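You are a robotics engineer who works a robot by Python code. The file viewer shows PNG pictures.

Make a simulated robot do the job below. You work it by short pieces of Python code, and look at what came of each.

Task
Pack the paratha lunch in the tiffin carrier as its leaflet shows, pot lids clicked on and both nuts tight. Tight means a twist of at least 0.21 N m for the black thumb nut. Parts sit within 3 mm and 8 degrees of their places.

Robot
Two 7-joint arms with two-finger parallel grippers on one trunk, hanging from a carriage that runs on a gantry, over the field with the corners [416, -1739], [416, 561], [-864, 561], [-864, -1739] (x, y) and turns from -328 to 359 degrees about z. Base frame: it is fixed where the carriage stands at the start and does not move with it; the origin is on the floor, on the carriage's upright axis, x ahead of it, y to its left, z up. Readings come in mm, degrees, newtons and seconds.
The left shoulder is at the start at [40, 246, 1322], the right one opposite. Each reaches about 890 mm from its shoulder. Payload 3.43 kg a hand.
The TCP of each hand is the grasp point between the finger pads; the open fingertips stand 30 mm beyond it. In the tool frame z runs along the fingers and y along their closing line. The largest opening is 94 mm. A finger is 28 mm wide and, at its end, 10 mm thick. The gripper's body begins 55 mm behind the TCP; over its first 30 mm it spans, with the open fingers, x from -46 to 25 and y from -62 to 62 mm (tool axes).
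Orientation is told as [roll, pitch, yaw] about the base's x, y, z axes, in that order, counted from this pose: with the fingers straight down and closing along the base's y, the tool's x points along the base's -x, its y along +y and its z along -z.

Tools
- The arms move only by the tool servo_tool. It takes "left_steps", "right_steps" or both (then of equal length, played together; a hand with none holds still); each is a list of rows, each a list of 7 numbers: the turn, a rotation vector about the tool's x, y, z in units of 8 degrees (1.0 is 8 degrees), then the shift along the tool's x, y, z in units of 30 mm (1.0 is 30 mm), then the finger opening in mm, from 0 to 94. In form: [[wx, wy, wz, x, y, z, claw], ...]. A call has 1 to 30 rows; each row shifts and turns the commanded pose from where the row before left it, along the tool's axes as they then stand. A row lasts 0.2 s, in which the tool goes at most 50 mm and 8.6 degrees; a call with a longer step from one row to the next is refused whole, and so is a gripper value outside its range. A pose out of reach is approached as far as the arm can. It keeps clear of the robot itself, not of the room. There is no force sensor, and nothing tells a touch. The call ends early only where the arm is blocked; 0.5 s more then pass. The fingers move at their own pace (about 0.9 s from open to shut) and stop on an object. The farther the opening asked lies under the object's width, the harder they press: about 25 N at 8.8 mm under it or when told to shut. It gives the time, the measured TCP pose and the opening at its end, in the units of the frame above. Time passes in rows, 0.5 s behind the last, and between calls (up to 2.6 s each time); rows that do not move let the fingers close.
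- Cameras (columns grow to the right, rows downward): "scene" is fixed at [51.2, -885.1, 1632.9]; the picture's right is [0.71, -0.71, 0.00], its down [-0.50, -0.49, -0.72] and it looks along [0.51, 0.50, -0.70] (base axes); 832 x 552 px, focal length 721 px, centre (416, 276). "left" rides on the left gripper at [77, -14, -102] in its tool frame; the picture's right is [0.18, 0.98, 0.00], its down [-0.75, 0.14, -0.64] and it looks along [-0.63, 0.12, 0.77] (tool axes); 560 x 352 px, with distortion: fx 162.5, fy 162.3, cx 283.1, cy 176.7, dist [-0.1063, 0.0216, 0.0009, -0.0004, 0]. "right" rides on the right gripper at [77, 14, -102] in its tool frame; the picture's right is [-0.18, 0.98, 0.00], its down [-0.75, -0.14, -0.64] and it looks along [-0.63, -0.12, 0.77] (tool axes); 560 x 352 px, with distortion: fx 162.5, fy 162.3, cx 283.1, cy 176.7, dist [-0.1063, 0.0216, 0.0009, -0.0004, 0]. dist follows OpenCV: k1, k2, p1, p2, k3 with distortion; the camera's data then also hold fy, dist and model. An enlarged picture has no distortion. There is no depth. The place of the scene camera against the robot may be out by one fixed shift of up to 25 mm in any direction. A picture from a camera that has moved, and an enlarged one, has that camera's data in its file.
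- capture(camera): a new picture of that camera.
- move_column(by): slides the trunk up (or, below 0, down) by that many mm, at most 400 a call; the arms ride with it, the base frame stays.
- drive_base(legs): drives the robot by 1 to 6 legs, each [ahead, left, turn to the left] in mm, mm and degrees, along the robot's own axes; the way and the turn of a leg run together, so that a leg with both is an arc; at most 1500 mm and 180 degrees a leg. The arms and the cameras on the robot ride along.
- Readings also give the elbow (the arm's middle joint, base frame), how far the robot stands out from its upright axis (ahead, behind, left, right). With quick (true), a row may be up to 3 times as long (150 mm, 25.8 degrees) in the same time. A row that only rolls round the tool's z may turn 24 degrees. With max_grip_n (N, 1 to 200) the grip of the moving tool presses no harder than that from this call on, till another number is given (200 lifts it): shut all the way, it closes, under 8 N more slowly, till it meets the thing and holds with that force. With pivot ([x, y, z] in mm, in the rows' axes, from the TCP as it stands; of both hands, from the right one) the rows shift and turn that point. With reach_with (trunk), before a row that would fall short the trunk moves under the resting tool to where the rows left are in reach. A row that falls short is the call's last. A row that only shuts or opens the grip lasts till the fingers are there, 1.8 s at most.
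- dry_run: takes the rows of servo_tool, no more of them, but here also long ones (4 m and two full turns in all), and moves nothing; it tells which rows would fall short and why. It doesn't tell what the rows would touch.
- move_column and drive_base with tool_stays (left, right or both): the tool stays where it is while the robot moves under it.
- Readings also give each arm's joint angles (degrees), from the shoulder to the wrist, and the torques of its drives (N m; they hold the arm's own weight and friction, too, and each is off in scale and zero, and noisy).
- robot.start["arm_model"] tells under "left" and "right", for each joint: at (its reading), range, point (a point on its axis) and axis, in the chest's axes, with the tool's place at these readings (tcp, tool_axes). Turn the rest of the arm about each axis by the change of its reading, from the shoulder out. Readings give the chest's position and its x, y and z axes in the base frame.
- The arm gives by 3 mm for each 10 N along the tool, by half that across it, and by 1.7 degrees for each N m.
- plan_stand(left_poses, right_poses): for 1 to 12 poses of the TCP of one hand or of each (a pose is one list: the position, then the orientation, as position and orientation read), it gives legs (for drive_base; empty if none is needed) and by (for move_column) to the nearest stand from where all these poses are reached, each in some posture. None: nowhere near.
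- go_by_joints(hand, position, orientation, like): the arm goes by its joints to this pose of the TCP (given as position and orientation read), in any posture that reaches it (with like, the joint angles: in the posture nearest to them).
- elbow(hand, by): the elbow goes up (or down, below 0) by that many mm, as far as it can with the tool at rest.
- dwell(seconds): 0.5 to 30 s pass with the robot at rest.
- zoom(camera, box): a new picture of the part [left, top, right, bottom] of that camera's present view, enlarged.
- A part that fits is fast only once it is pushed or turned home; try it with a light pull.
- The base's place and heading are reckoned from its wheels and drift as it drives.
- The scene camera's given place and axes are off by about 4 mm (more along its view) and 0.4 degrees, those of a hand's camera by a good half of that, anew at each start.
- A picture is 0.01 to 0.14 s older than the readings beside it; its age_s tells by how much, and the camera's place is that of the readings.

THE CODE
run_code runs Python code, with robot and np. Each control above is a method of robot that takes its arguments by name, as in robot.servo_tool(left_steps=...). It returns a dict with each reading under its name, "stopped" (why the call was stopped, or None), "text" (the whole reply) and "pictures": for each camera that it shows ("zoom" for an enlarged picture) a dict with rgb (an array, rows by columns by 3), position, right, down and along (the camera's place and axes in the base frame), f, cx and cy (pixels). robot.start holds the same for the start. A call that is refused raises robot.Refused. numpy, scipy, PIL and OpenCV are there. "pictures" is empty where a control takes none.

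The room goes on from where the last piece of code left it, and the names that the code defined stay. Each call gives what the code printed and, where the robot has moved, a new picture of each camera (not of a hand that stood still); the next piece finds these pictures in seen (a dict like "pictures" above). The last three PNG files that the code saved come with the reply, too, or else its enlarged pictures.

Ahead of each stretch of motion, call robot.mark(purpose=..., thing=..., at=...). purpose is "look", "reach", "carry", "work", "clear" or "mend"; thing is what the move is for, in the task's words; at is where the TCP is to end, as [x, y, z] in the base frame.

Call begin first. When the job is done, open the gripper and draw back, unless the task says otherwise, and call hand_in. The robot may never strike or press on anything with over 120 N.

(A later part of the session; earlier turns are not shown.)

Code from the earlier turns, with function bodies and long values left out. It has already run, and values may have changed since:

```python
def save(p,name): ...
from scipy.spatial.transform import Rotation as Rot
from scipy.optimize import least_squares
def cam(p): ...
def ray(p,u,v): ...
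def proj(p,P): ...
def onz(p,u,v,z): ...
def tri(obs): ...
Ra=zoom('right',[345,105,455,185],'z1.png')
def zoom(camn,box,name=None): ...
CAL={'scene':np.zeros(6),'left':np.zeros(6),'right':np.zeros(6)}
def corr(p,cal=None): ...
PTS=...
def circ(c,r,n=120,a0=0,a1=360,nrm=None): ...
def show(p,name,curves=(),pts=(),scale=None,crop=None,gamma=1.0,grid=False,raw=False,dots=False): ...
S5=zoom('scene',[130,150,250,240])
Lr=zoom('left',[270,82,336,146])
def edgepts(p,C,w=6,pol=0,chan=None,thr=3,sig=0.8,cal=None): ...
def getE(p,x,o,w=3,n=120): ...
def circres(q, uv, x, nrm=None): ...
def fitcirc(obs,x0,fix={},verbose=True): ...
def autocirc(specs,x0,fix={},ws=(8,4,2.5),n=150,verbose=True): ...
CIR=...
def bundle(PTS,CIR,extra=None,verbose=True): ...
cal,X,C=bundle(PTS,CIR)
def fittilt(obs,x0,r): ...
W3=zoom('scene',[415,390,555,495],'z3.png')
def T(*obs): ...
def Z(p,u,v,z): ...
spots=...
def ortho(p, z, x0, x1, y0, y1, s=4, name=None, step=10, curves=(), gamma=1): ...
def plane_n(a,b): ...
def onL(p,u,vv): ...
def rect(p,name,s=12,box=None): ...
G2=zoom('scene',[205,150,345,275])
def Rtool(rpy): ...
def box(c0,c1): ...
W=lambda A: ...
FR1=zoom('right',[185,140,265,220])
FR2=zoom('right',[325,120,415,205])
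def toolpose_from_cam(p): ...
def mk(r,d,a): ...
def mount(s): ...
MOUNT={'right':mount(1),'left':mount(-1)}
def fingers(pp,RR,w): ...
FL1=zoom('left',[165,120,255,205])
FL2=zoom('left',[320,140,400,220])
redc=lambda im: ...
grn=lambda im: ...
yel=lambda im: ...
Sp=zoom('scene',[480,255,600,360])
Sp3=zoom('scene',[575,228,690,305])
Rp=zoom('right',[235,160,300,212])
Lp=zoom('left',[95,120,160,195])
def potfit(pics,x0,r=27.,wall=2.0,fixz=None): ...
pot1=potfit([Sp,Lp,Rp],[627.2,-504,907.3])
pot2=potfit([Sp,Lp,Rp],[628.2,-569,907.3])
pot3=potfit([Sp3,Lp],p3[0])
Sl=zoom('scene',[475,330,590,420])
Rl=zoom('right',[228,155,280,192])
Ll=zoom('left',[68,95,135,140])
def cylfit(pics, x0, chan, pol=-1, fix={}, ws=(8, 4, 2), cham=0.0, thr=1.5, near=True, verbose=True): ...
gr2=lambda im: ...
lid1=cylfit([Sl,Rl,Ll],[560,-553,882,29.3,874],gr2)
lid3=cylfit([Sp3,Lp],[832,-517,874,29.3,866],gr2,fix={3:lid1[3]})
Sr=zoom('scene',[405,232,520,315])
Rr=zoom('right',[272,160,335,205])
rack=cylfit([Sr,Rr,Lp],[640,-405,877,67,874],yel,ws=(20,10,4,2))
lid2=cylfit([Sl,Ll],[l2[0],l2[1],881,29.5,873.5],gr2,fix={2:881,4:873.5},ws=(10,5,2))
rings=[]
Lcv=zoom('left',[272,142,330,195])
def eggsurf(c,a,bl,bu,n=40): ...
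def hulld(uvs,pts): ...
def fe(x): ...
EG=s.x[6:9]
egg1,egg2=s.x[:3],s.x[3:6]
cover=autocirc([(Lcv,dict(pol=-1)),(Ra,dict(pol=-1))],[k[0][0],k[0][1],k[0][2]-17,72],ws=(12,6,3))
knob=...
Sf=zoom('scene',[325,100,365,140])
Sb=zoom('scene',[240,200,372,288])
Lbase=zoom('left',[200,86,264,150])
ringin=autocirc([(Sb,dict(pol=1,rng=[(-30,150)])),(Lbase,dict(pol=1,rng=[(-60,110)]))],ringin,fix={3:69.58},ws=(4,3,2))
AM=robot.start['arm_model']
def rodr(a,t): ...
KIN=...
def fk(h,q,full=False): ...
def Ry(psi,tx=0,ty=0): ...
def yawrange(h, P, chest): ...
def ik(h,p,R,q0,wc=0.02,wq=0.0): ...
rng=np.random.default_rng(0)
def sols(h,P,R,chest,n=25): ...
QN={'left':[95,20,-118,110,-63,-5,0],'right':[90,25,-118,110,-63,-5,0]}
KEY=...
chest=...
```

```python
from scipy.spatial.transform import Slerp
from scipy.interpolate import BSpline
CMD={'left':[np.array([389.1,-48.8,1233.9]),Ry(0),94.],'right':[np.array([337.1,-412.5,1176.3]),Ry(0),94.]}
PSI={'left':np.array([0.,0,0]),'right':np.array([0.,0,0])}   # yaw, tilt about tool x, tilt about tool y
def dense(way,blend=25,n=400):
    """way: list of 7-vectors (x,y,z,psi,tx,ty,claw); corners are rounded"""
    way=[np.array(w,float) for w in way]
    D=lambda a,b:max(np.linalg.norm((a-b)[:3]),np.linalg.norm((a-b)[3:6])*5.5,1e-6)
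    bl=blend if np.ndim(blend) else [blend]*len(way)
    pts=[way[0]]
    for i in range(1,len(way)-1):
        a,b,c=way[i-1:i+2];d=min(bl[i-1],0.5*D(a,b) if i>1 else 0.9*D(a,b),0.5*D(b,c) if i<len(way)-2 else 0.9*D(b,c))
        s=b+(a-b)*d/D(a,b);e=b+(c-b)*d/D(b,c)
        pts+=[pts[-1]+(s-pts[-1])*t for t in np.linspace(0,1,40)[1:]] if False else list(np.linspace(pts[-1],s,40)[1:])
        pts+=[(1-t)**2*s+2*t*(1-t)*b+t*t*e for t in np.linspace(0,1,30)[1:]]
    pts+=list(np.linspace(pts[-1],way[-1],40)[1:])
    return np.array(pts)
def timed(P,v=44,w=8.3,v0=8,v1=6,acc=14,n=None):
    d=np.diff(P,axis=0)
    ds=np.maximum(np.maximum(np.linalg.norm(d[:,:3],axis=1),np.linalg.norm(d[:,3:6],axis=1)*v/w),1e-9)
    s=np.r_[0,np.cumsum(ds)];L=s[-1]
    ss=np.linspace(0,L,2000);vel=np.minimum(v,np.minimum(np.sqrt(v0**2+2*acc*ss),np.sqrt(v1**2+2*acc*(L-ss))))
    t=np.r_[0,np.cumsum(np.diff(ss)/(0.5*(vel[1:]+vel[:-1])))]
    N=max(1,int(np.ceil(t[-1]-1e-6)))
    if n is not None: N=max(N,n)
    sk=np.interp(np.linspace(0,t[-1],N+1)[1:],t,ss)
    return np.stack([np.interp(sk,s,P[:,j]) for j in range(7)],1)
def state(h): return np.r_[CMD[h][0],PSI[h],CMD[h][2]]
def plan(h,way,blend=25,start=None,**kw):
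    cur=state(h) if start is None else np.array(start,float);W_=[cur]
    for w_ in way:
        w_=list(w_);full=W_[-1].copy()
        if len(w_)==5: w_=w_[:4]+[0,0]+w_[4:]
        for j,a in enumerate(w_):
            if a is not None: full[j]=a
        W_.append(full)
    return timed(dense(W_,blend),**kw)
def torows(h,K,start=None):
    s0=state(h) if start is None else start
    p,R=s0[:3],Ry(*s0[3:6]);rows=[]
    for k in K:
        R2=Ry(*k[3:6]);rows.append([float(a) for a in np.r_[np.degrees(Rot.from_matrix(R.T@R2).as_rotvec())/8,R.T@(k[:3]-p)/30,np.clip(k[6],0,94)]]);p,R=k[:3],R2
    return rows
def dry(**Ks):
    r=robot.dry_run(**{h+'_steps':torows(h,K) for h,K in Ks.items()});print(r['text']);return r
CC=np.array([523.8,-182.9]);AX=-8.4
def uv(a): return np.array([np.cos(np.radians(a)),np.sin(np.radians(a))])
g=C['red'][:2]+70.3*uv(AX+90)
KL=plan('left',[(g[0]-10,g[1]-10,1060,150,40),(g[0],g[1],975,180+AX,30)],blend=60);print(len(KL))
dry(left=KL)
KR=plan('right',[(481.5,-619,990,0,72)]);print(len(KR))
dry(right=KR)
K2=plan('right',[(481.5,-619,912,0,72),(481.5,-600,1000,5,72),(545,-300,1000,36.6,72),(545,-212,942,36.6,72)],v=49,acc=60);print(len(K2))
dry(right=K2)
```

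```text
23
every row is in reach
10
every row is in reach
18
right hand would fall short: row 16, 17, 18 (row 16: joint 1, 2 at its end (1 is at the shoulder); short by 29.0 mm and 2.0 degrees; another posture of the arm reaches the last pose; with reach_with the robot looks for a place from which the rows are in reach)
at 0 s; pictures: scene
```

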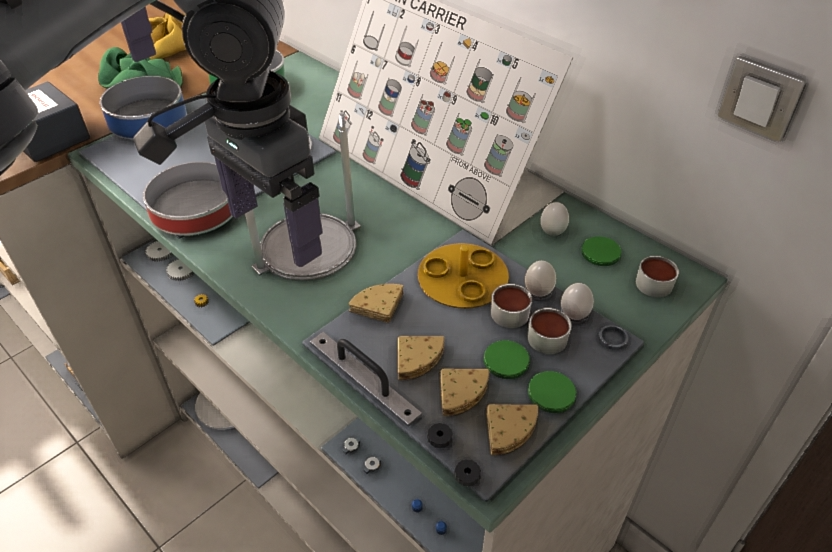

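```python
chest=np.array([0,0,1322.])
for P,psi in (((481.5,-619,1000),0),((481.5,-619,912),0),((545,-212,942),36.6)):
    print(P)
    for q,e,m in sols('right',P,Ry(psi),chest,30): print('   ',np.round(q).astype(int),round(e,1),round(m),np.round(fk('right',q,True)[2][3]+chest))
qe,e,m=ik('right',np.array([481.5,-619,1000])-chest,Ry(0),[90,50,-115,90,-60,10,130]);print(qe,e,m)
for t in np.linspace(0,1,11):
    q=KIN['right']['at']*(1-t)+qe*t;p,R,Ps,_=fk('right',q,True);print(np.round(p+chest),np.round(R[:,2],2),np.round(Ps[3]+chest))
```

```text
(481.5, -619, 1000)
    [  95   16  110   61   73   14 -168] 0.2 4 [ 357. -368. 1337.]
    [-57 129   8  71 -40  35 112] 0.2 9 [ 240. -506. 1413.]
    [114  25 140  72  34  37 164] 0.2 7 [ 323. -407. 1422.]
    [ 100   64 -121   61  -73   14   88] 0.1 11 [ 213. -539. 1337.]
    [  31   24   33   75    0 -113  -40] 0.2 2 [ 219. -397. 1075.]
(481.5, -619, 912)
    [  81   60 -109   52  -66   12   85] 0.1 18 [ 229. -526. 1283.]
    [100  27 144  63  37  31 169] 0.2 3 [ 334. -416. 1346.]
    [  28   21   38   67  -11 -102  -32] 0.1 13 [ 208. -386. 1061.]
    [  80   18  107   48   74    2 -158] 0.1 10 [ 346. -381. 1259.]
(545, -212, 942)
    [  93   29 -116   82  -65    6  107] 0.0 19 [ 350. -387. 1323.]
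    [  23    1   -8   89   11 -113  -40] 0.2 2 [ 202. -248. 1023.]
[ 100.28   63.86 -120.74   60.71  -73.18   14.32   87.76] 0.11799031417087977 10.822570606022367
[ 337. -412. 1176.] [ 0.  0. -1.] [  82. -551. 1468.]
[ 347. -451. 1163.] [ 0.04  0.1  -0.99] [  59. -565. 1439.]
[ 354. -482. 1140.] [ 0.07  0.18 -0.98] [  47. -576. 1406.]
[ 362. -504. 1107.] [ 0.1   0.26 -0.96] [  46. -583. 1372.]
[ 372. -516. 1071.] [ 0.1   0.32 -0.94] [  55. -586. 1341.]
[ 385. -521. 1034.] [ 0.09  0.36 -0.93] [  74. -585. 1316.]
[ 401. -523. 1001.] [ 0.07  0.36 -0.93] [ 100. -580. 1300.]
[ 419. -529.  977.] [ 0.04  0.33 -0.94] [ 130. -573. 1293.]
[ 439. -545.  966.] [ 0.01  0.26 -0.96] [ 161. -563. 1297.]
[ 460. -574.  972.] [-0.    0.15 -0.99] [ 189. -552. 1312.]
[ 482. -619. 1000.] [ 0. -0. -1.] [ 213. -539. 1337.]
at 0 s; pictures: none, as the robot has not moved
```

```python
LOG=[];LAST={}
def note(r):
    LAST.update({k:v for k,v in r.items() if k not in('pictures','text')})
    LOG.append((dict(LAST),{h:state(h).copy() for h in CMD}))
def report(r,hs):
    if r.get('stopped'): print('STOPPED:',r['stopped'])
    for h in hs:
        if h+'_position' not in r: continue
        Rm=Rtool(r[h+'_orientation']);dr=np.degrees(Rot.from_matrix(Rm@CMD[h][1].T).as_rotvec())
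        pf,Rf=fk(h,r[h+'_joint angles'])
        print(h,'cmd',state(h),'| read-cmd',np.array(r[h+'_position'])-CMD[h][0],dr,'w',r[h+'_width'],'\n    fk-cmd',pf+CHEST-CMD[h][0],'q',r[h+'_joint angles'],'tq',r[h+'_joint torques'],'chest',r.get('chest position'))
CHEST=np.array([0,0,1322.])
def setcmd(h,k): CMD[h]=[np.array(k[:3],float),Ry(*k[3:6]),float(k[6])];PSI[h]=np.array(k[3:6],float)
def go(left=None,right=None,quiet=False,**kw):
    Ks={h:np.array(K) for h,K in(('left',left),('right',right)) if K is not None}
    n=max(len(K) for K in Ks.values())
    Ks={h:np.vstack([K,np.repeat(K[-1:],n-len(K),0)]) for h,K in Ks.items()}
    for i in range(0,n,30):
        part={h:K[i:i+30] for h,K in Ks.items()}
        r=robot.servo_tool(**{h+'_steps':torows(h,K) for h,K in part.items()},**kw)
        for h,K in part.items(): setcmd(h,K[-1])
        note(r)
        if r.get('stopped'): print(r['text']);break
    if not quiet: report(r,Ks)
    return r
robot.mark(purpose='reach',thing='paratha',at=[481.5,-619,1030])
qe,e,m=ik('right',np.array([481.5,-619,1030])-chest,Ry(0),[90,50,-115,90,-60,10,130])
r=robot.go_by_joints(hand='right',position=[481.5,-619,1030],orientation=[0,0,0],like=[float(a) for a in qe])
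setcmd('right',[481.5,-619,1030,0,0,0,94]);note(r);print(r['text']);report(r,['right'])
robot.mark(purpose='reach',thing='red tier',at=[float(g[0]),float(g[1]),975])
r=go(left=KL);print(r['text'])
```

```text
time_s: 4.7
left_position: [390.6, -49.5, 1232.8]
left_orientation: [0.0, 0.1, 0.1]
left_width: 94.0
left_joint angles: [135.5, 2.4, -108.7, 101.8, -63.4, 41.1, -168.3]
left_joint torques: [13.48, 4.74, 4.4, -4.31, -0.06, 0.08, 0.0]
left_elbow: [284.8, 231.4, 1557.3]
right_position: [482.0, -619.5, 1028.7]
right_orientation: [0.3, -0.1, -0.2]
right_width: 93.8
right_joint angles: [105.9, 64.1, -123.6, 61.7, -76.0, 15.4, 87.6]
right_joint torques: [14.75, -5.29, 6.05, -2.64, -0.12, -0.02, 0.08]
right_elbow: [206.9, -540.9, 1351.4]
trunk travel left (down, up): [-475.0, 306.0]
robot x, y, heading: [-2.6, 1.2, -0.3]
stands out: [527.0, 94.0, 314.0, 682.0]
chest position: [-1.1, 0.5, 1322.7]
chest axes: [[1.0, 0.0, -0.0001], [0.0, 1.0, 0.0001], [0.0001, -0.0001, 1.0]]
right cmd [ 481.5 -619.  1030.     0.     0.     0.    94. ] | read-cmd [ 0.5 -0.5 -1.3] [ 0.3 -0.1 -0.2] w 93.8 
    fk-cmd [ 0.17 -0.23 -0.45] q [105.9, 64.1, -123.6, 61.7, -76.0, 15.4, 87.6] tq [14.75, -5.29, 6.05, -2.64, -0.12, -0.02, 0.08] chest [-1.1, 0.5, 1322.7]
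left cmd [459.87  85.4  975.   171.6    0.     0.    30.  ] | read-cmd [-0.27  0.5  -1.3 ] [0.01 0.1  0.  ] w 30.4 
    fk-cmd [-0.68  0.16 -2.23] q [97.6, 19.3, -115.4, 99.2, -66.4, 3.6, -19.4] tq [18.48, 0.03, 5.7, -0.53, -0.12, 0.02, -0.07] chest [-1.0, 0.3, 1323.0]
time_s: 9.7
left_position: [459.6, 85.9, 973.7]
left_orientation: [0.0, -0.1, 171.6]
left_width: 30.4
left_joint angles: [97.6, 19.3, -115.4, 99.2, -66.4, 3.6, -19.4]
left_joint torques: [18.48, 0.03, 5.7, -0.53, -0.12, 0.02, -0.07]
left_elbow: [368.6, 331.8, 1353.5]
right_position: [482.0, -619.5, 1028.7]
right_orientation: [0.3, -0.1, -0.2]
right_width: 93.8
right_joint angles: [105.8, 64.1, -123.6, 61.7, -76.0, 15.4, 87.7]
right_joint torques: [15.98, -4.97, 6.03, -2.93, -0.19, 0.11, -0.02]
right_elbow: [206.9, -540.9, 1351.4]
left joints allow a turn about the tool's z of: [160.0, -190.0]
trunk travel left (down, up): [-475.0, 306.0]
robot x, y, heading: [-2.6, 1.2, -0.3]
stands out: [564.0, 94.0, 405.0, 682.0]
chest position: [-1.0, 0.3, 1323.0]
chest axes: [[1.0, 0.0, 0.0], [0.0, 1.0, -0.0001], [0.0, 0.0001, 1.0]]
at 10 s; pictures: scene, right, left
```

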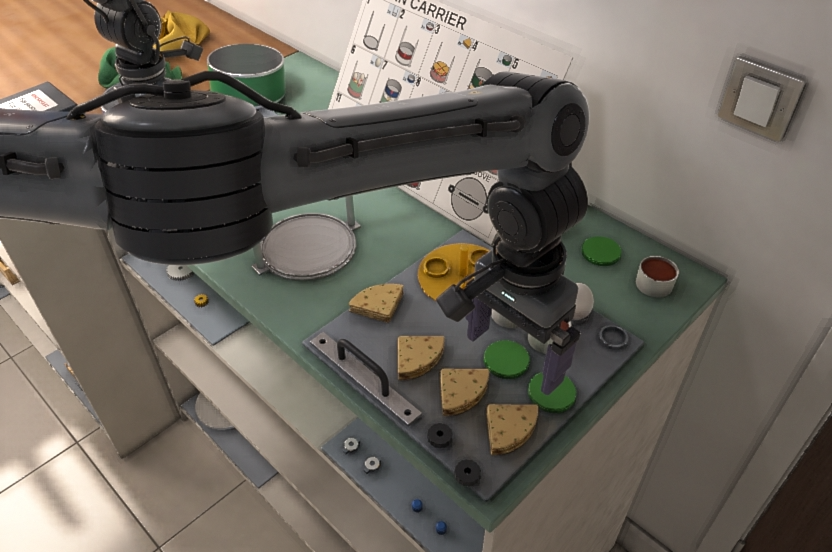

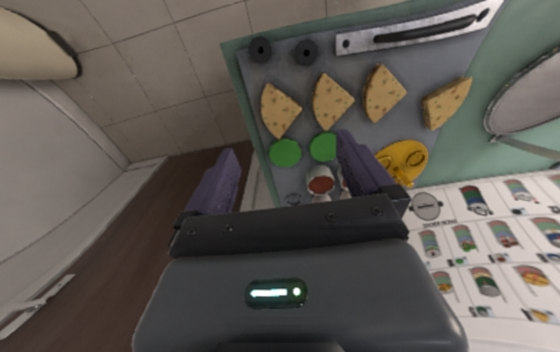

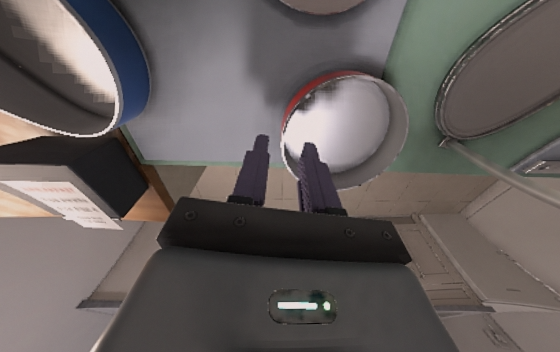

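```python
def zoom(camn,box,name=None):
    z=robot.zoom(camera=camn,box=[int(round(b)) for b in box])
    p=z['pictures']['zoom']; p['cam']=camn; p['k']=len(LOG)
    if camn!='scene': p['cmd']=state(camn).copy()
    if name: save(p,name)
    return p
def full(camn):
    p=robot.capture(camera=camn)['pictures'][camn];p['cam']=camn;p['k']=len(LOG)
    if camn!='scene': p['cmd']=state(camn).copy()
    return p
def zoomat(camn,P,m=8,name=None,minw=None):
    """enlarge round the world points P"""
    f=full(camn);u=proj(corr(f),np.atleast_2d(P));H,Wd=f['rgb'].shape[:2]
    lo=u.min(0)-m;hi=u.max(0)+m
    mw=minw or Wd/7
    c=(lo+hi)/2;hw=max((hi-lo)[0],mw)/2;hh=max((hi-lo)[1],mw*H/Wd)/2
    b=[max(0,c[0]-hw),max(0,c[1]-hh),min(Wd,c[0]+hw),min(H,c[1]+hh)]
    return zoom(camn,b,name)
A1=zoomat('left',circ(C['red'][:3],73));A2=zoom('right',[240,20,420,140]);A3=zoom('left',[425,20,560,160])
for p in(A1,A2):
    pp,RR=toolpose_from_cam(p);print(pp-p['cmd'][:3],np.degrees(Rot.from_matrix(RR@Ry(*p['cmd'][3:6]).T).as_rotvec()))
show(A1,'z1.png',[circ(C['red'][:3],69.58)],grid=50)
show(A2,'z2.png',pts=[X['holeR'],X['nut1'],X['nut2'],[483.71,-444.73,890.2],[495.25,-486.42,890.2]],grid=50)
show(A3,'z3.png',[circ(ringin[:3],69.58)],pts=[X['lug1'],X['lug2']],grid=50)
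```

```text
[-1.    0.79 -1.  ] [0.12 0.   0.1 ]
[-0.68  0.37 -0.22] [ 0.33 -0.04 -0.24]
at 10 s; pictures: z1.png, z2.png, z3.png
```

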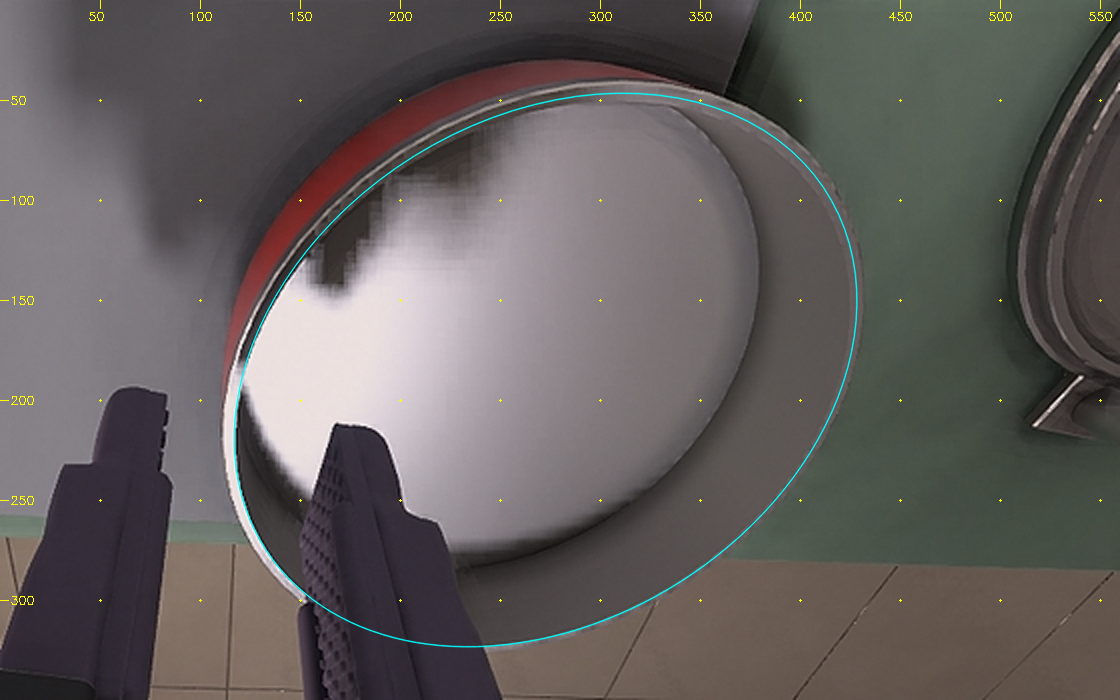

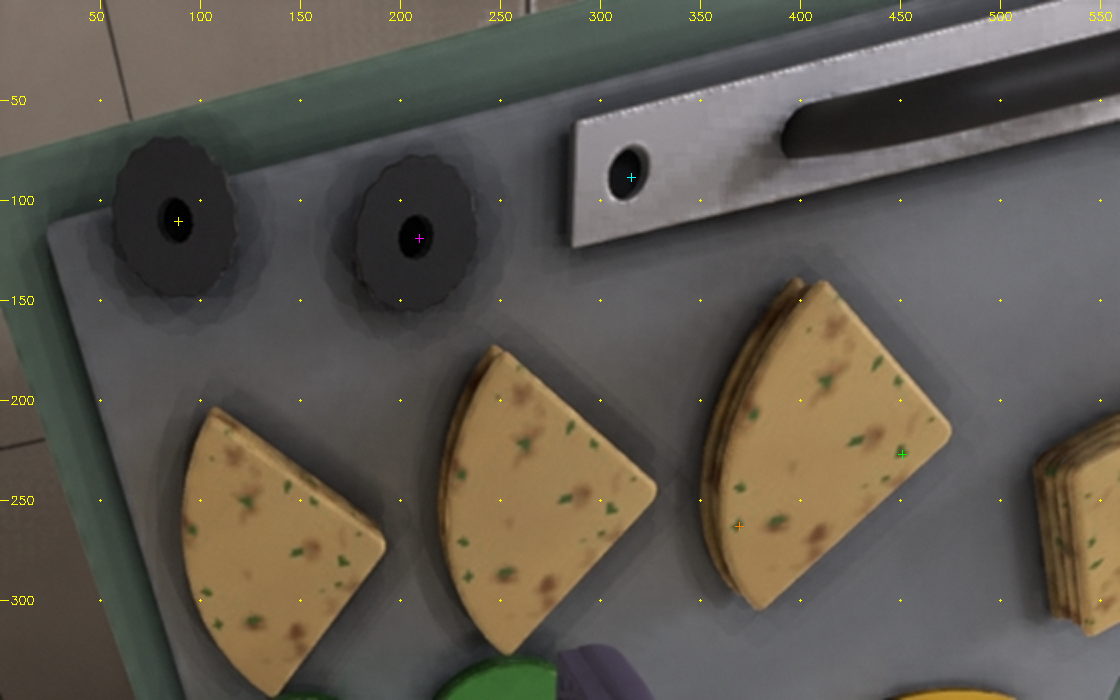

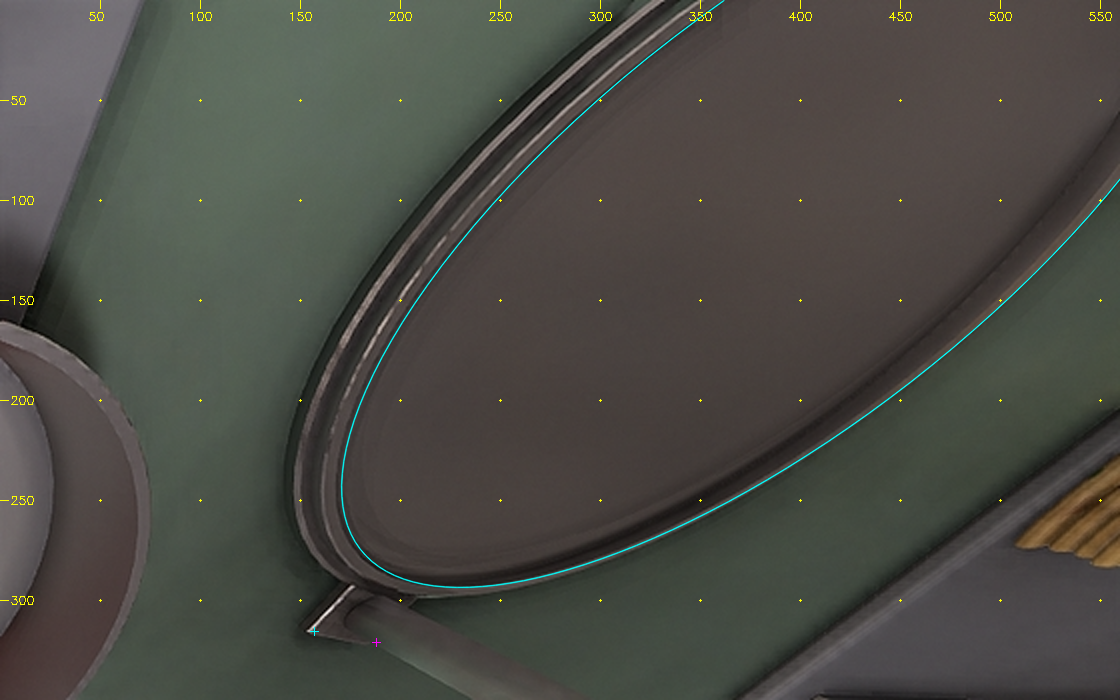

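```python
START={'left':(np.array([389.1,-48.8,1233.9]),Ry(0)),'right':(np.array([337.1,-412.5,1176.3]),Ry(0))}
BASE=np.zeros(3)   # reported frame -> world (dx,dy,dtheta), after a drive
def fused(p):
    h=p['cam']
    if 'T' in p: return p['T']
    if 'cmd' not in p: p['T']=START[h];p['k']=0;return p['T']
    rd=LOG[p['k']-1][0];c=p['cmd'];Rc=Ry(*c[3:6])
    pc,Rcam=toolpose_from_cam(p);pf,Rf=fk(h,rd[h+'_joint angles']);pf=pf+p.get('chest',CHEST)
    pos=(np.array(rd[h+'_position'])+pc+1.0*pf+1.5*c[:3])/4.5
    dv=lambda R:Rot.from_matrix(R@Rc.T).as_rotvec()
    d=(dv(Rtool(rd[h+'_orientation']))+dv(Rcam)+0.5*dv(Rf))/2.7
    p['T']=(pos,Rot.from_rotvec(d).as_matrix()@Rc);return p['T']
CAL['left']=np.zeros(6);CAL['right']=np.zeros(6)
def corr(p,cal=None):
    cal=CAL if cal is None else cal
    h=p['cam'];c=cal[h];q=dict(p)
    if h=='scene':
        M=np.array([p['right'],p['down'],p['along']],float).T;U,_,Vt=np.linalg.svd(M);M=U@Vt
        q['position']=np.asarray(p['position'],float)+M@c[3:]
        M=M@Rot.from_rotvec(np.radians(c[:3])).as_matrix()
    else:
        pos,R=fused(p);d=cal.get((h,p['k']))
        if d is not None: pos=pos+d[3:];R=Rot.from_rotvec(np.radians(d[:3])).as_matrix()@R
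        q['tool']=(pos,R)
        q['position']=pos+R@(np.array([77,14 if h=='right' else -14,-102.])+c[3:])
        M=R@MOUNT[h]@Rot.from_rotvec(np.radians(c[:3])).as_matrix()
    q['right'],q['down'],q['along']=M.T
    return q
def blob(p,u,v,chan,rad=5):
    g=chan(np.asarray(p['rgb']).astype(float))
    for _ in range(3):
        y,x=np.mgrid[int(v)-rad:int(v)+rad+2,int(u)-rad:int(u)+rad+2];a=g[y,x];m=(x-u)**2+(y-v)**2<=rad*rad
        w=np.clip(a-(0.5*a[m].max()+0.5*np.percentile(a[m],25)),0,None)*m;u,v=(w*x).sum()/w.sum(),(w*y).sum()/w.sum()
    return (p,u,v)
gs=lambda im:im[...,1]-im[...,0]
dk=lambda im:-im.mean(2)
PTS['holeR'].append((A2,314.3,86));PTS['nut1'].append(blob(A2,208,118,dk,13));PTS['nut2'].append(blob(A2,88.5,110,dk,13))
PTS['barc3'].append((A2,288,60.5));PTS['barc4'].append((A2,286,123))
for k,v_ in spots.items(): PTS['sp'+k]=[blob(p,u,v,gs,12 if p['cam']=='scene' else 5) for p,u,v in v_]
for k,a in {'f':(451,226),'g':(369,262),'h':(370,244),'i':(438.5,181.5)}.items(): PTS['sp'+k].append(blob(A2,*a,gs,4))
PTS['w4a']=[blob(W3,482,104,gs,12),blob(A2,171.5,280,gs,4)];PTS['w4b']=[blob(W3,656,181,gs,12),blob(A2,109,312,gs,4)];PTS['w4c']=[blob(W3,457,199,gs,10),blob(A2,143.5,243,gs,4)]
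PTS['lug1'].append((A3,153,315.5))
PTS['post']=[(Sr,430,101),(Rr,274,278),(Lp,439,179)]
for k in('pot1','pot2','lid1','ringA','ringB'): PTS.pop(k)
CIR.pop('green')
xr=autocirc([(A1,dict(pol=1,rng=[(150,330)]))],C['red'],fix={3:69.58,2:914},ws=(4,2))
CIR['red']['E'].append(getE(A1,xr,dict(pol=1,rng=[(150,330)]),2))
A4=zoom('left',[0,0,160,145]);show(A4,'z1.png',[circ(C['blue'][:3],69.58)],grid=50)
show(A1,'z2.png',[circ(xr[:3],69.58)],pts=list(CIR['red']['E'][-1][1]))
```

```text
[450.02  14.31 914.    69.58] [(47, 0.12)]
at 10 s; pictures: z1.png, z2.png
```

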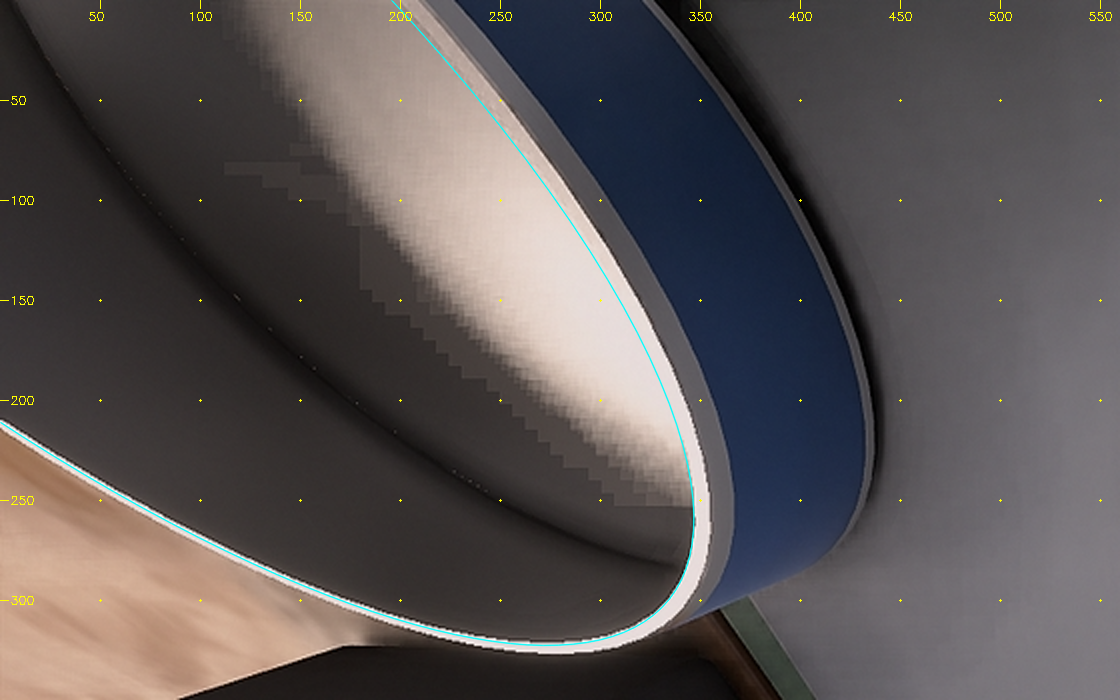

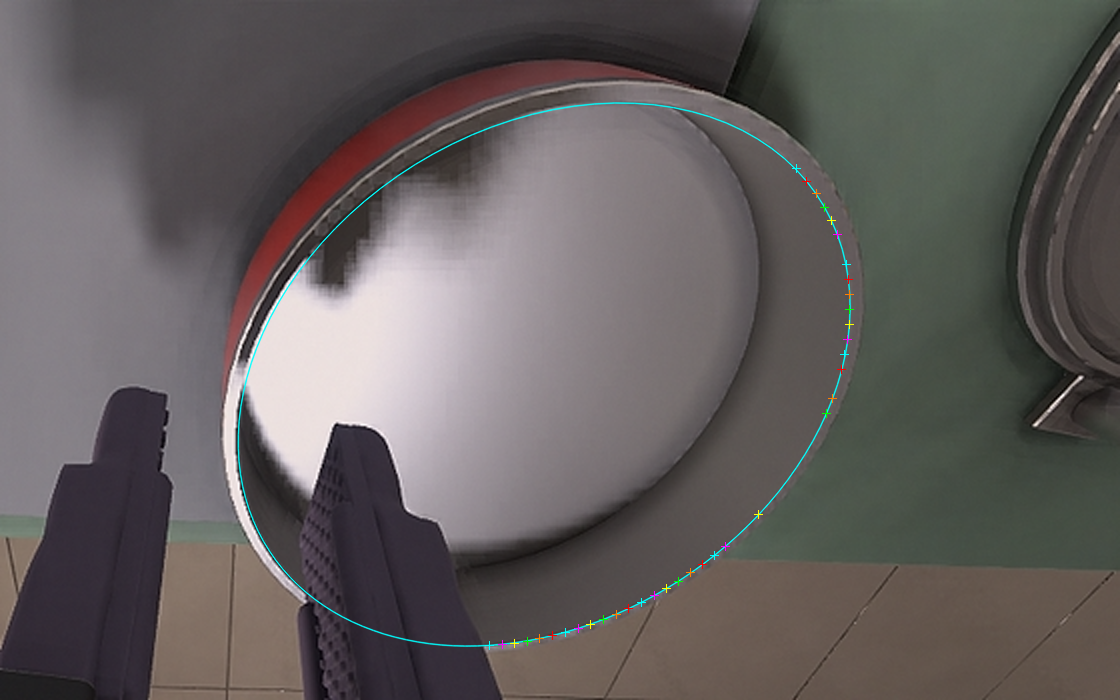

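```python
FL3=zoom('left',[240,125,335,190]);show(FL3,'z1.png',grid=20,gamma=0.55)
FS1=zoom('scene',[455,290,595,400]);show(FS1,'z2.png',grid=50,gamma=0.55)
show(FL1,'z3.png',grid=20,gamma=0.55)
```

```text
at 10 s; pictures: z1.png, z2.png, z3.png
```

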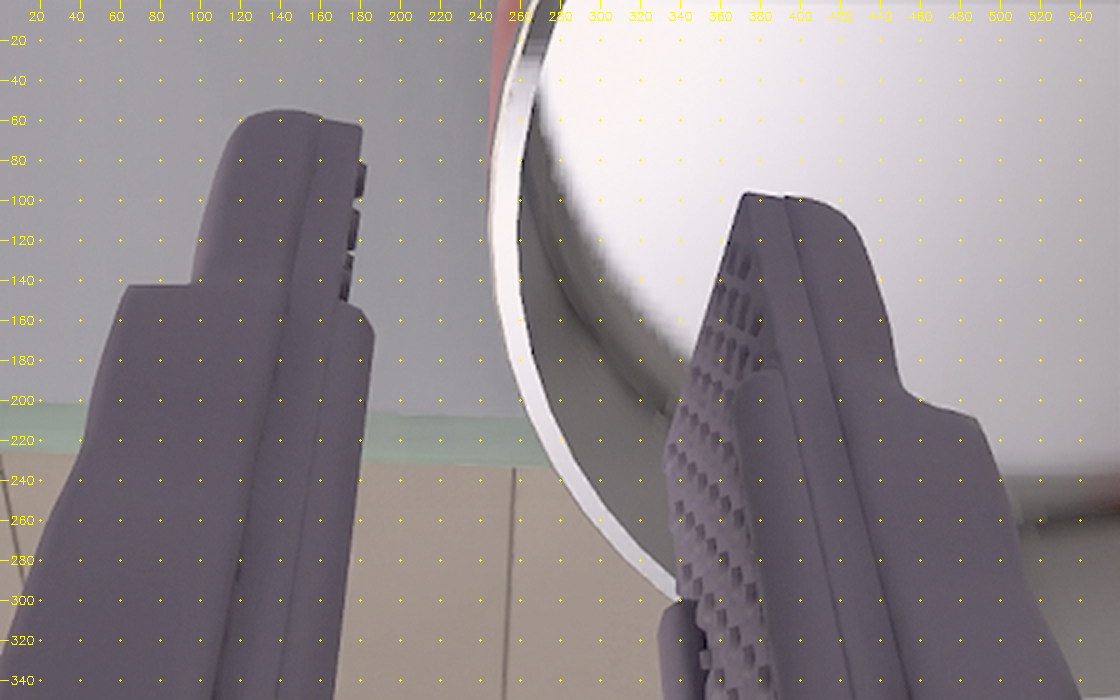

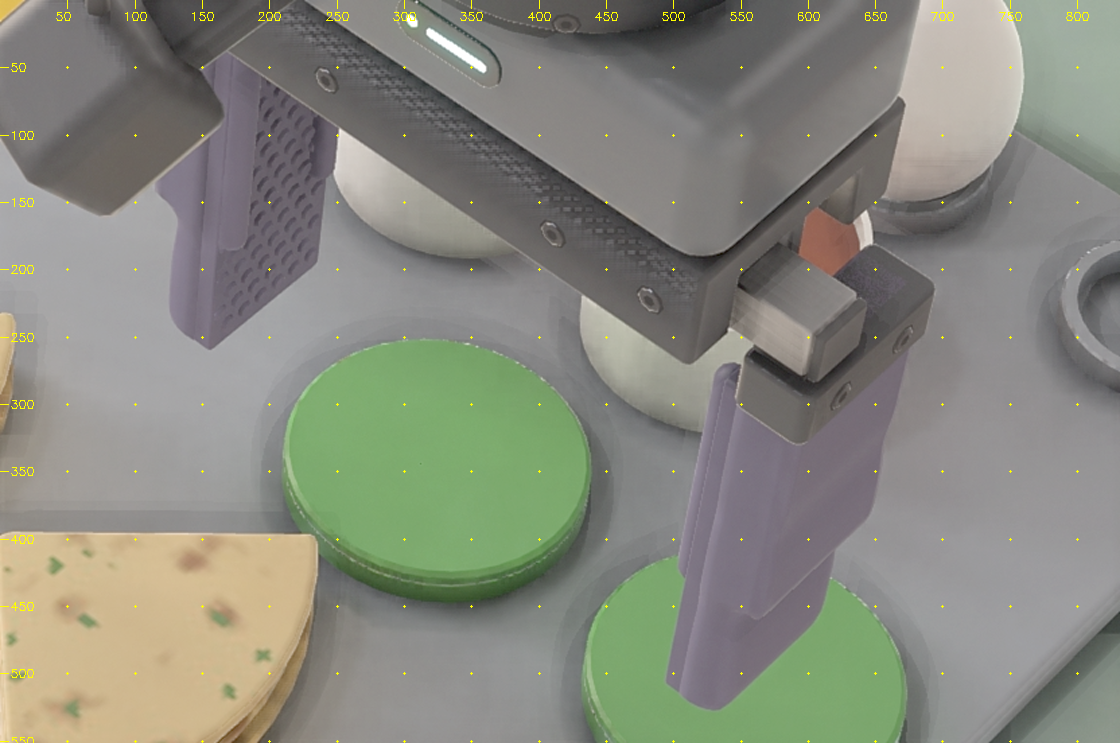

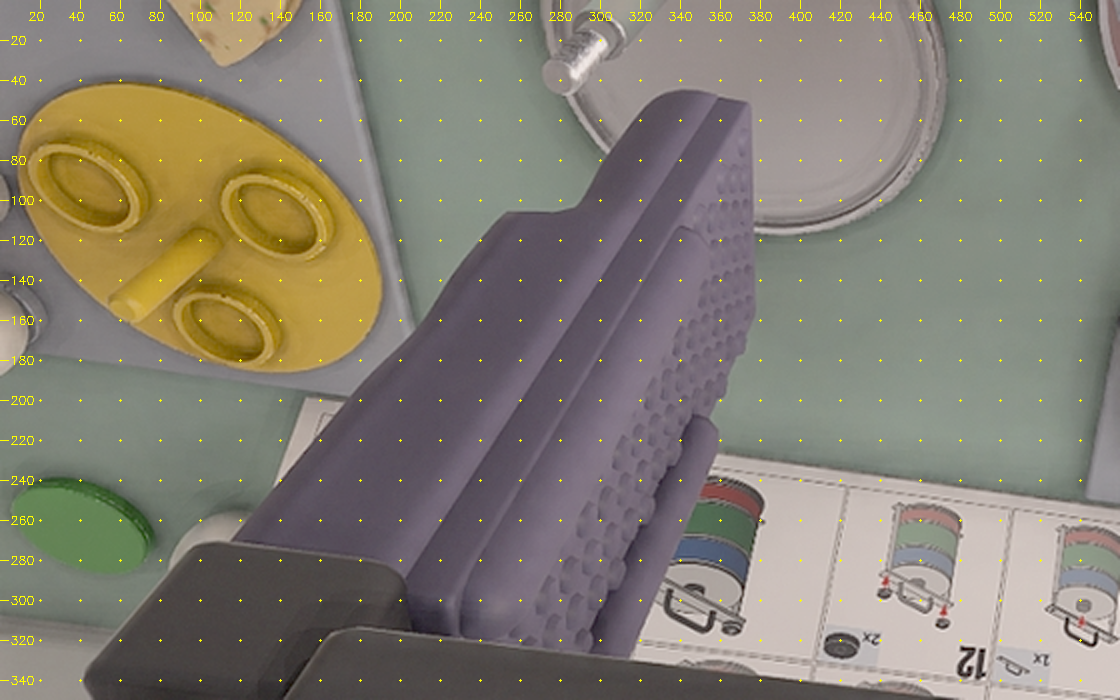

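```python
k_=832/1120
TIP=[(FL3,FL3,30.4,1,-1,181,62.5),(FL3,FL3,30.4,1,1,372,96),(FL3,FL3,30.4,-1,1,333,225),(FL1,FL1,94,1,-1,375,51),(FL1,FL1,94,-1,-1,378,155),
(FL2,FL2,94,1,1,180.5,43.5),(FL2,FL2,94,-1,1,136,137),(FR1,FR1,94,1,-1,313,42),(FR1,FR1,94,-1,-1,356,137),(FR2,FR2,94,1,1,134.5,56),(FR2,FR2,94,-1,1,132,157),
(FS1,A2,94,1,1,156,260),(FS1,A2,94,-1,1,236,194),(G2,FR1,94,1,1,331*k_,406*k_),(G2,FR1,94,-1,1,458*k_,334*k_)]
xb=autocirc([(A4,dict(pol=1,rng=[(80,200)]))],C['blue'],fix={3:69.58,2:926},ws=(5,2))
CIR['blue']['E'].append(getE(A4,xb,dict(pol=1,rng=[(80,200)]),2))
CIR['ring']=dict(x=ringin.copy(),rk='tier',E=[getE(Sb,ringin,dict(pol=1,rng=[(-30,150)]),2)])
FG=np.array([13,0.5,28.])
def bundle2(PTS,CIR,TIP,verbose=True):
    names=list(PTS);cn=list(CIR);rks=sorted({c['rk'] for c in CIR.values()})
    pics=[p for n in names for p,_,_ in PTS[n]]+[p for c in CIR.values() for p,_ in c['E']]+[t[1] for t in TIP]
    for p in pics:
        if p['cam']!='scene': fused(p)
    ks=sorted({(p['cam'],p['k']) for p in pics if p['cam']!='scene'})
    X0=np.concatenate([tri([(corr(p),u,v) for p,u,v in PTS[n]])[0] for n in names])
    C0=np.concatenate([CIR[c]['x'][:3] for c in cn]); R0=[[c['x'][3] for c in CIR.values() if c['rk']==k][0] for k in rks]
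    def unpack(x):
        cal={'scene':x[:6],'left':x[6:12],'right':x[12:18]};fg=x[18:21];i=21
        for k in ks: cal[k]=x[i:i+6];i+=6
        Xx=x[i:i+len(X0)].reshape(-1,3);i+=len(X0);Cc=x[i:i+len(C0)].reshape(-1,3);r=dict(zip(rks,x[i+len(C0):]))
        return cal,fg,Xx,[np.r_[c,r[CIR[n]['rk']]] for n,c in zip(cn,Cc)]
    def tipres(t,fg,cc):
        p,ph,w,sx,sy,u,v=t;pos,R=cc(ph)['tool'];return proj(cc(p),pos+R@np.array([sx*fg[0],sy*(w/2+fg[1]),fg[2]]))[0]-[u,v]
    def mk(cal):
        Q={}
        def cc(p):
            if id(p) not in Q: Q[id(p)]=corr(p,cal)
            return Q[id(p)]
        return cc
    def res(x):
        cal,fg,X,C=unpack(x);r=[];cc=mk(cal)
        for n,P in zip(names,X):
            for p,u,v in PTS[n]: r+=list((proj(cc(p),P)[0]-[u,v])/0.7)
        for n,c in zip(cn,C):
            for p,uv_ in CIR[n]['E']: r+=list(circres(cc(p),uv_,c)/1.5)
        for t in TIP: r+=list(tipres(t,fg,cc)/2.0)
        r+=list(cal['scene'][:3]/0.3)+list(cal['scene'][3:]/13)
        for h in('left','right'): r+=list(cal[h][:3]/0.2)+list(cal[h][3:]/1.5)
        for k in ks: r+=list(cal[k][:3]/(0.03 if k[1]==0 else 0.08))+list(cal[k][3:]/(0.25 if k[1]==0 else 0.5))
        return np.array(r)
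    s=least_squares(res,np.concatenate([CAL['scene'],CAL['left'],CAL['right'],FG]+[CAL.get(k,np.zeros(6)) for k in ks]+[X0,C0,R0]),loss='soft_l1',max_nfev=30)
    cal,fg,X,C=unpack(s.x);cc=mk(cal)
    if verbose:
        for n,P in zip(names,X): print(n,P,[np.round(proj(cc(p),P)[0]-[u,v],1).tolist() for p,u,v in PTS[n]])
        for n,c in zip(cn,C): print(n,c,[round(float(np.median(np.abs(circres(cc(p),uv_,c)))),2) for p,uv_ in CIR[n]['E']])
        print([np.round(tipres(t,fg,cc),1).tolist() for t in TIP]);print('finger',fg)
        for k,v_ in cal.items():print(k,v_)
    return cal,fg,dict(zip(names,X)),dict(zip(cn,C))
OLDSCENE=CAL['scene'].copy()
cal,fg,X,C=bundle2(PTS,CIR,TIP)
```

```text
[533.69 305.98 926.    69.58] [(35, 0.05)]
holeL [ 409.55 -358.45  876.22] [[-0.1, 0.1], [-0.1, 0.2], [0.0, 0.0], [0.0, -0.0]]
holeR [ 409.37 -522.03  875.77] [[-0.6, 0.1], [0.3, -0.0], [-0.1, 0.2], [-0.2, -0.0], [-0.2, 0.3]]
nut1 [ 411.14 -575.25  884.25] [[0.4, -0.1], [-0.5, -0.8], [0.0, 0.7], [0.5, -0.1]]
nut2 [ 397.09 -632.02  884.53] [[-0.1, -0.2], [0.1, -0.1], [0.3, 1.0], [-1.5, -0.3]]
barc1 [ 397.79 -346.4   875.57] [[0.0, -0.0], [-0.1, 0.1], [0.1, -0.1]]
barc2 [ 421.36 -346.11  875.38] [[-0.4, 0.0], [-0.6, -0.0], [0.1, 0.9]]
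barc3 [ 397.83 -534.99  875.86] [[-1.2, 0.3], [0.2, 0.8], [-0.1, -0.7], [-0.1, 0.5]]
barc4 [ 421.1  -534.83  875.56] [[0.3, -0.3], [-0.5, -0.3], [0.5, -0.4], [0.2, 0.0]]
lug1 [ 436.16 -158.28  866.77] [[-0.2, 0.2], [0.0, 0.1], [0.0, 0.6], [-0.0, 0.2]]
lug2 [ 433.06 -181.79  866.56] [[0.0, 0.2], [-0.0, -0.2], [0.3, 0.6]]
tipN [ 442.37 -171.54 1072.67] [[0.1, -0.1], [-0.0, 0.2]]
spa [ 501.05 -381.65  888.23] [[0.1, -0.1], [-0.0, -0.3]]
spb [ 510.61 -371.15  888.14] [[0.0, -0.1], [-0.0, -0.1]]
spc [ 504.46 -338.42  888.15] [[0.0, -0.0], [-0.0, -0.1]]
spd [ 514.62 -341.16  888.22] [[0.0, -0.0], [-0.0, -0.1]]
spe [ 527.49 -378.14  888.26] [[0.0, -0.1], [-0.0, -0.1]]
spf [ 483.18 -446.53  888.36] [[0.1, 0.0], [0.1, 0.0], [0.1, -0.2]]
spg [ 494.84 -488.2   888.29] [[0.1, -0.0], [0.0, -0.0], [0.1, -0.1]]
sph [ 484.35 -489.09  888.23] [[0.1, 0.0], [0.0, -0.0], [0.1, -0.0]]
spi [ 459.54 -458.84  888.29] [[0.0, -0.0], [-0.0, -0.1], [0.1, 0.0]]
w4a [ 483.07 -604.15  888.17] [[0.0, -0.0], [0.0, -0.1]]
w4b [ 494.7  -645.82  888.19] [[0.1, -0.0], [0.0, -0.2]]
w4c [ 459.43 -616.46  888.14] [[0.0, -0.0], [0.0, -0.1]]
post [ 641.11 -405.51  927.12] [[-0.1, 0.8], [1.1, 0.7], [-0.5, 1.5]]
red [449.84  16.02 912.21  69.85] [0.14, 0.11, 0.08, 0.08]
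blue [534.   308.01 924.2   69.85] [0.08, 0.1, 0.12, 0.08]
ring [ 525.31 -182.09  870.43   69.85] [0.1]
[[-1.6, 0.3], [1.0, -0.2], [0.8, 0.1], [-0.0, 0.5], [-0.5, 1.2], [-0.1, -1.3], [-0.3, 1.1], [1.2, -0.5], [0.9, -0.5], [-1.4, 0.6], [-1.9, -0.4], [0.5, -0.4], [-0.3, 0.6], [-1.3, -0.3], [-0.7, 0.2]]
finger [13.54  0.97 27.81]
scene [-0.33 -0.21  0.34  9.81 11.15  0.01]
left [-0.03 -0.04  0.01 -0.18 -1.35  1.52]
right [-0.14  0.13  0.19  2.71 -1.15 -1.76]
('left', 0) [ 0.   -0.    0.   -0.06  0.01 -0.11]
('left', 2) [ 0.   -0.   -0.02  0.07  0.09 -0.05]
('right', 0) [ 0.   -0.01 -0.    0.11 -0.09  0.1 ]
('right', 2) [ 0.01  0.01  0.   -0.26  0.23  0.11]
at 10 s; pictures: none, as the robot has not moved
```

```python
CAL.update(cal);FG=fg;RT=69.85
for n in C: CIR[n]['x']=C[n]
dz=np.array([0,-1.7,-2.0])
pot1=potfit([Sp,Lp,Rp],pot1+dz);pot2=potfit([Sp,Lp,Rp],pot2+dz);pot3=potfit([Sp3,Lp],pot3+dz)
sh=lambda l:np.r_[l[:3]+dz,l[3],l[4]-2]
lid1=cylfit([Sl,Rl,Ll],sh(lid1),gr2);lid2=cylfit([Sl,Ll],sh(lid2),gr2);lid3=cylfit([Sp3,Lp],sh(lid3),gr2,fix={3:lid1[3]})
rack=cylfit([Sr,Rr,Lp],sh(rack),yel)
rings=[autocirc([(Sr,dict(pol=1)),(Rr,dict(pol=1))],np.r_[r_[:3]+dz,16.2],ws=(6,3,2)) for r_ in rings]
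s=least_squares(fe,np.r_[egg1,egg2,EG],loss='soft_l1');print(s.x,np.std(s.fun));EG=s.x[6:9];egg1,egg2=s.x[:3],s.x[3:6]
cover=autocirc([(Lcv,dict(pol=-1)),(Ra,dict(pol=-1))],cover,ws=(6,3));knob=autocirc([(Lcv,dict(pol=1,rng=[(-80,80)])),(Ra,dict(pol=1,rng=[(-30,130)]))],knob,fix={0:cover[0],1:cover[1]},ws=(5,3))
tipN=X['tipN'];tipF=Z(Sf,366,186,tipN[2]);print(tipN,tipF,np.linalg.norm(tipF-tipN),(tipF+tipN)/2,np.degrees(np.arctan2(*(tipF-tipN)[1::-1])))
Sb2=zoom('scene',[240,200,372,288]);A5=zoom('right',[470,30,560,150])
ringin=autocirc([(Sb2,dict(pol=1,rng=[(-60,150)])),(Lbase,dict(pol=1,rng=[(-60,110)])),(A3,dict(pol=1,rng=[(170,300)]))],C['ring'],fix={3:RT},ws=(4,3,2))
show(Sb2,'z1.png',[circ(ringin[:3],RT),circ(ringin[:3],72.6)],scale=1.3);show(A3,'z2.png',[circ(ringin[:3],RT),circ(ringin[:3],72.6)]);show(A5,'z3.png',[circ(ringin[:3],RT),circ(ringin[:3],72.6)])
```

```text
[ 628.59 -505.53  905.  ] 0.6046840680569976 263
[ 628.53 -571.36  904.98] 0.6221185830932121 260
[ 829.15 -616.11  897.11] 0.5130496689003328 152
[ 560.93 -555.46  878.38   29.83  870.93] 0.48 295
[ 560.4  -630.35  878.78   29.79  871.19] 0.57 186
[ 832.49 -520.13  871.22   29.83  863.83] 0.43 201
[ 640.65 -405.78  874.61   67.25  874.29] 0.43 263
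[ 620.13 -370.46  881.73   16.34] [(150, 0.15), (150, 0.42)]
[ 620.1  -441.22  881.6    16.34] [(150, 0.16), (150, 0.52)]
[ 681.24 -406.    881.89   16.34] [(150, 0.12), (130, 0.54)]
[ 692.82 -506.41  895.25  692.61 -570.47  895.85   21.73   26.63   31.51] 1.030613909202462
[640.29  60.23 877.63  73.13] [(144, 0.31), (112, 0.46)]
[640.29  60.23 893.53  16.12] [(68, 0.25), (67, 0.25)]
[ 442.37 -171.54 1072.67] [ 605.29 -195.84 1072.67] 164.71830375750548 [ 523.83 -183.69 1072.67] -8.4821260126588
[ 524.45 -183.49  871.78   69.85] [(80, 0.2), (50, 0.44), (52, 0.38)]
at 10 s; pictures: z1.png, z2.png, z3.png
```

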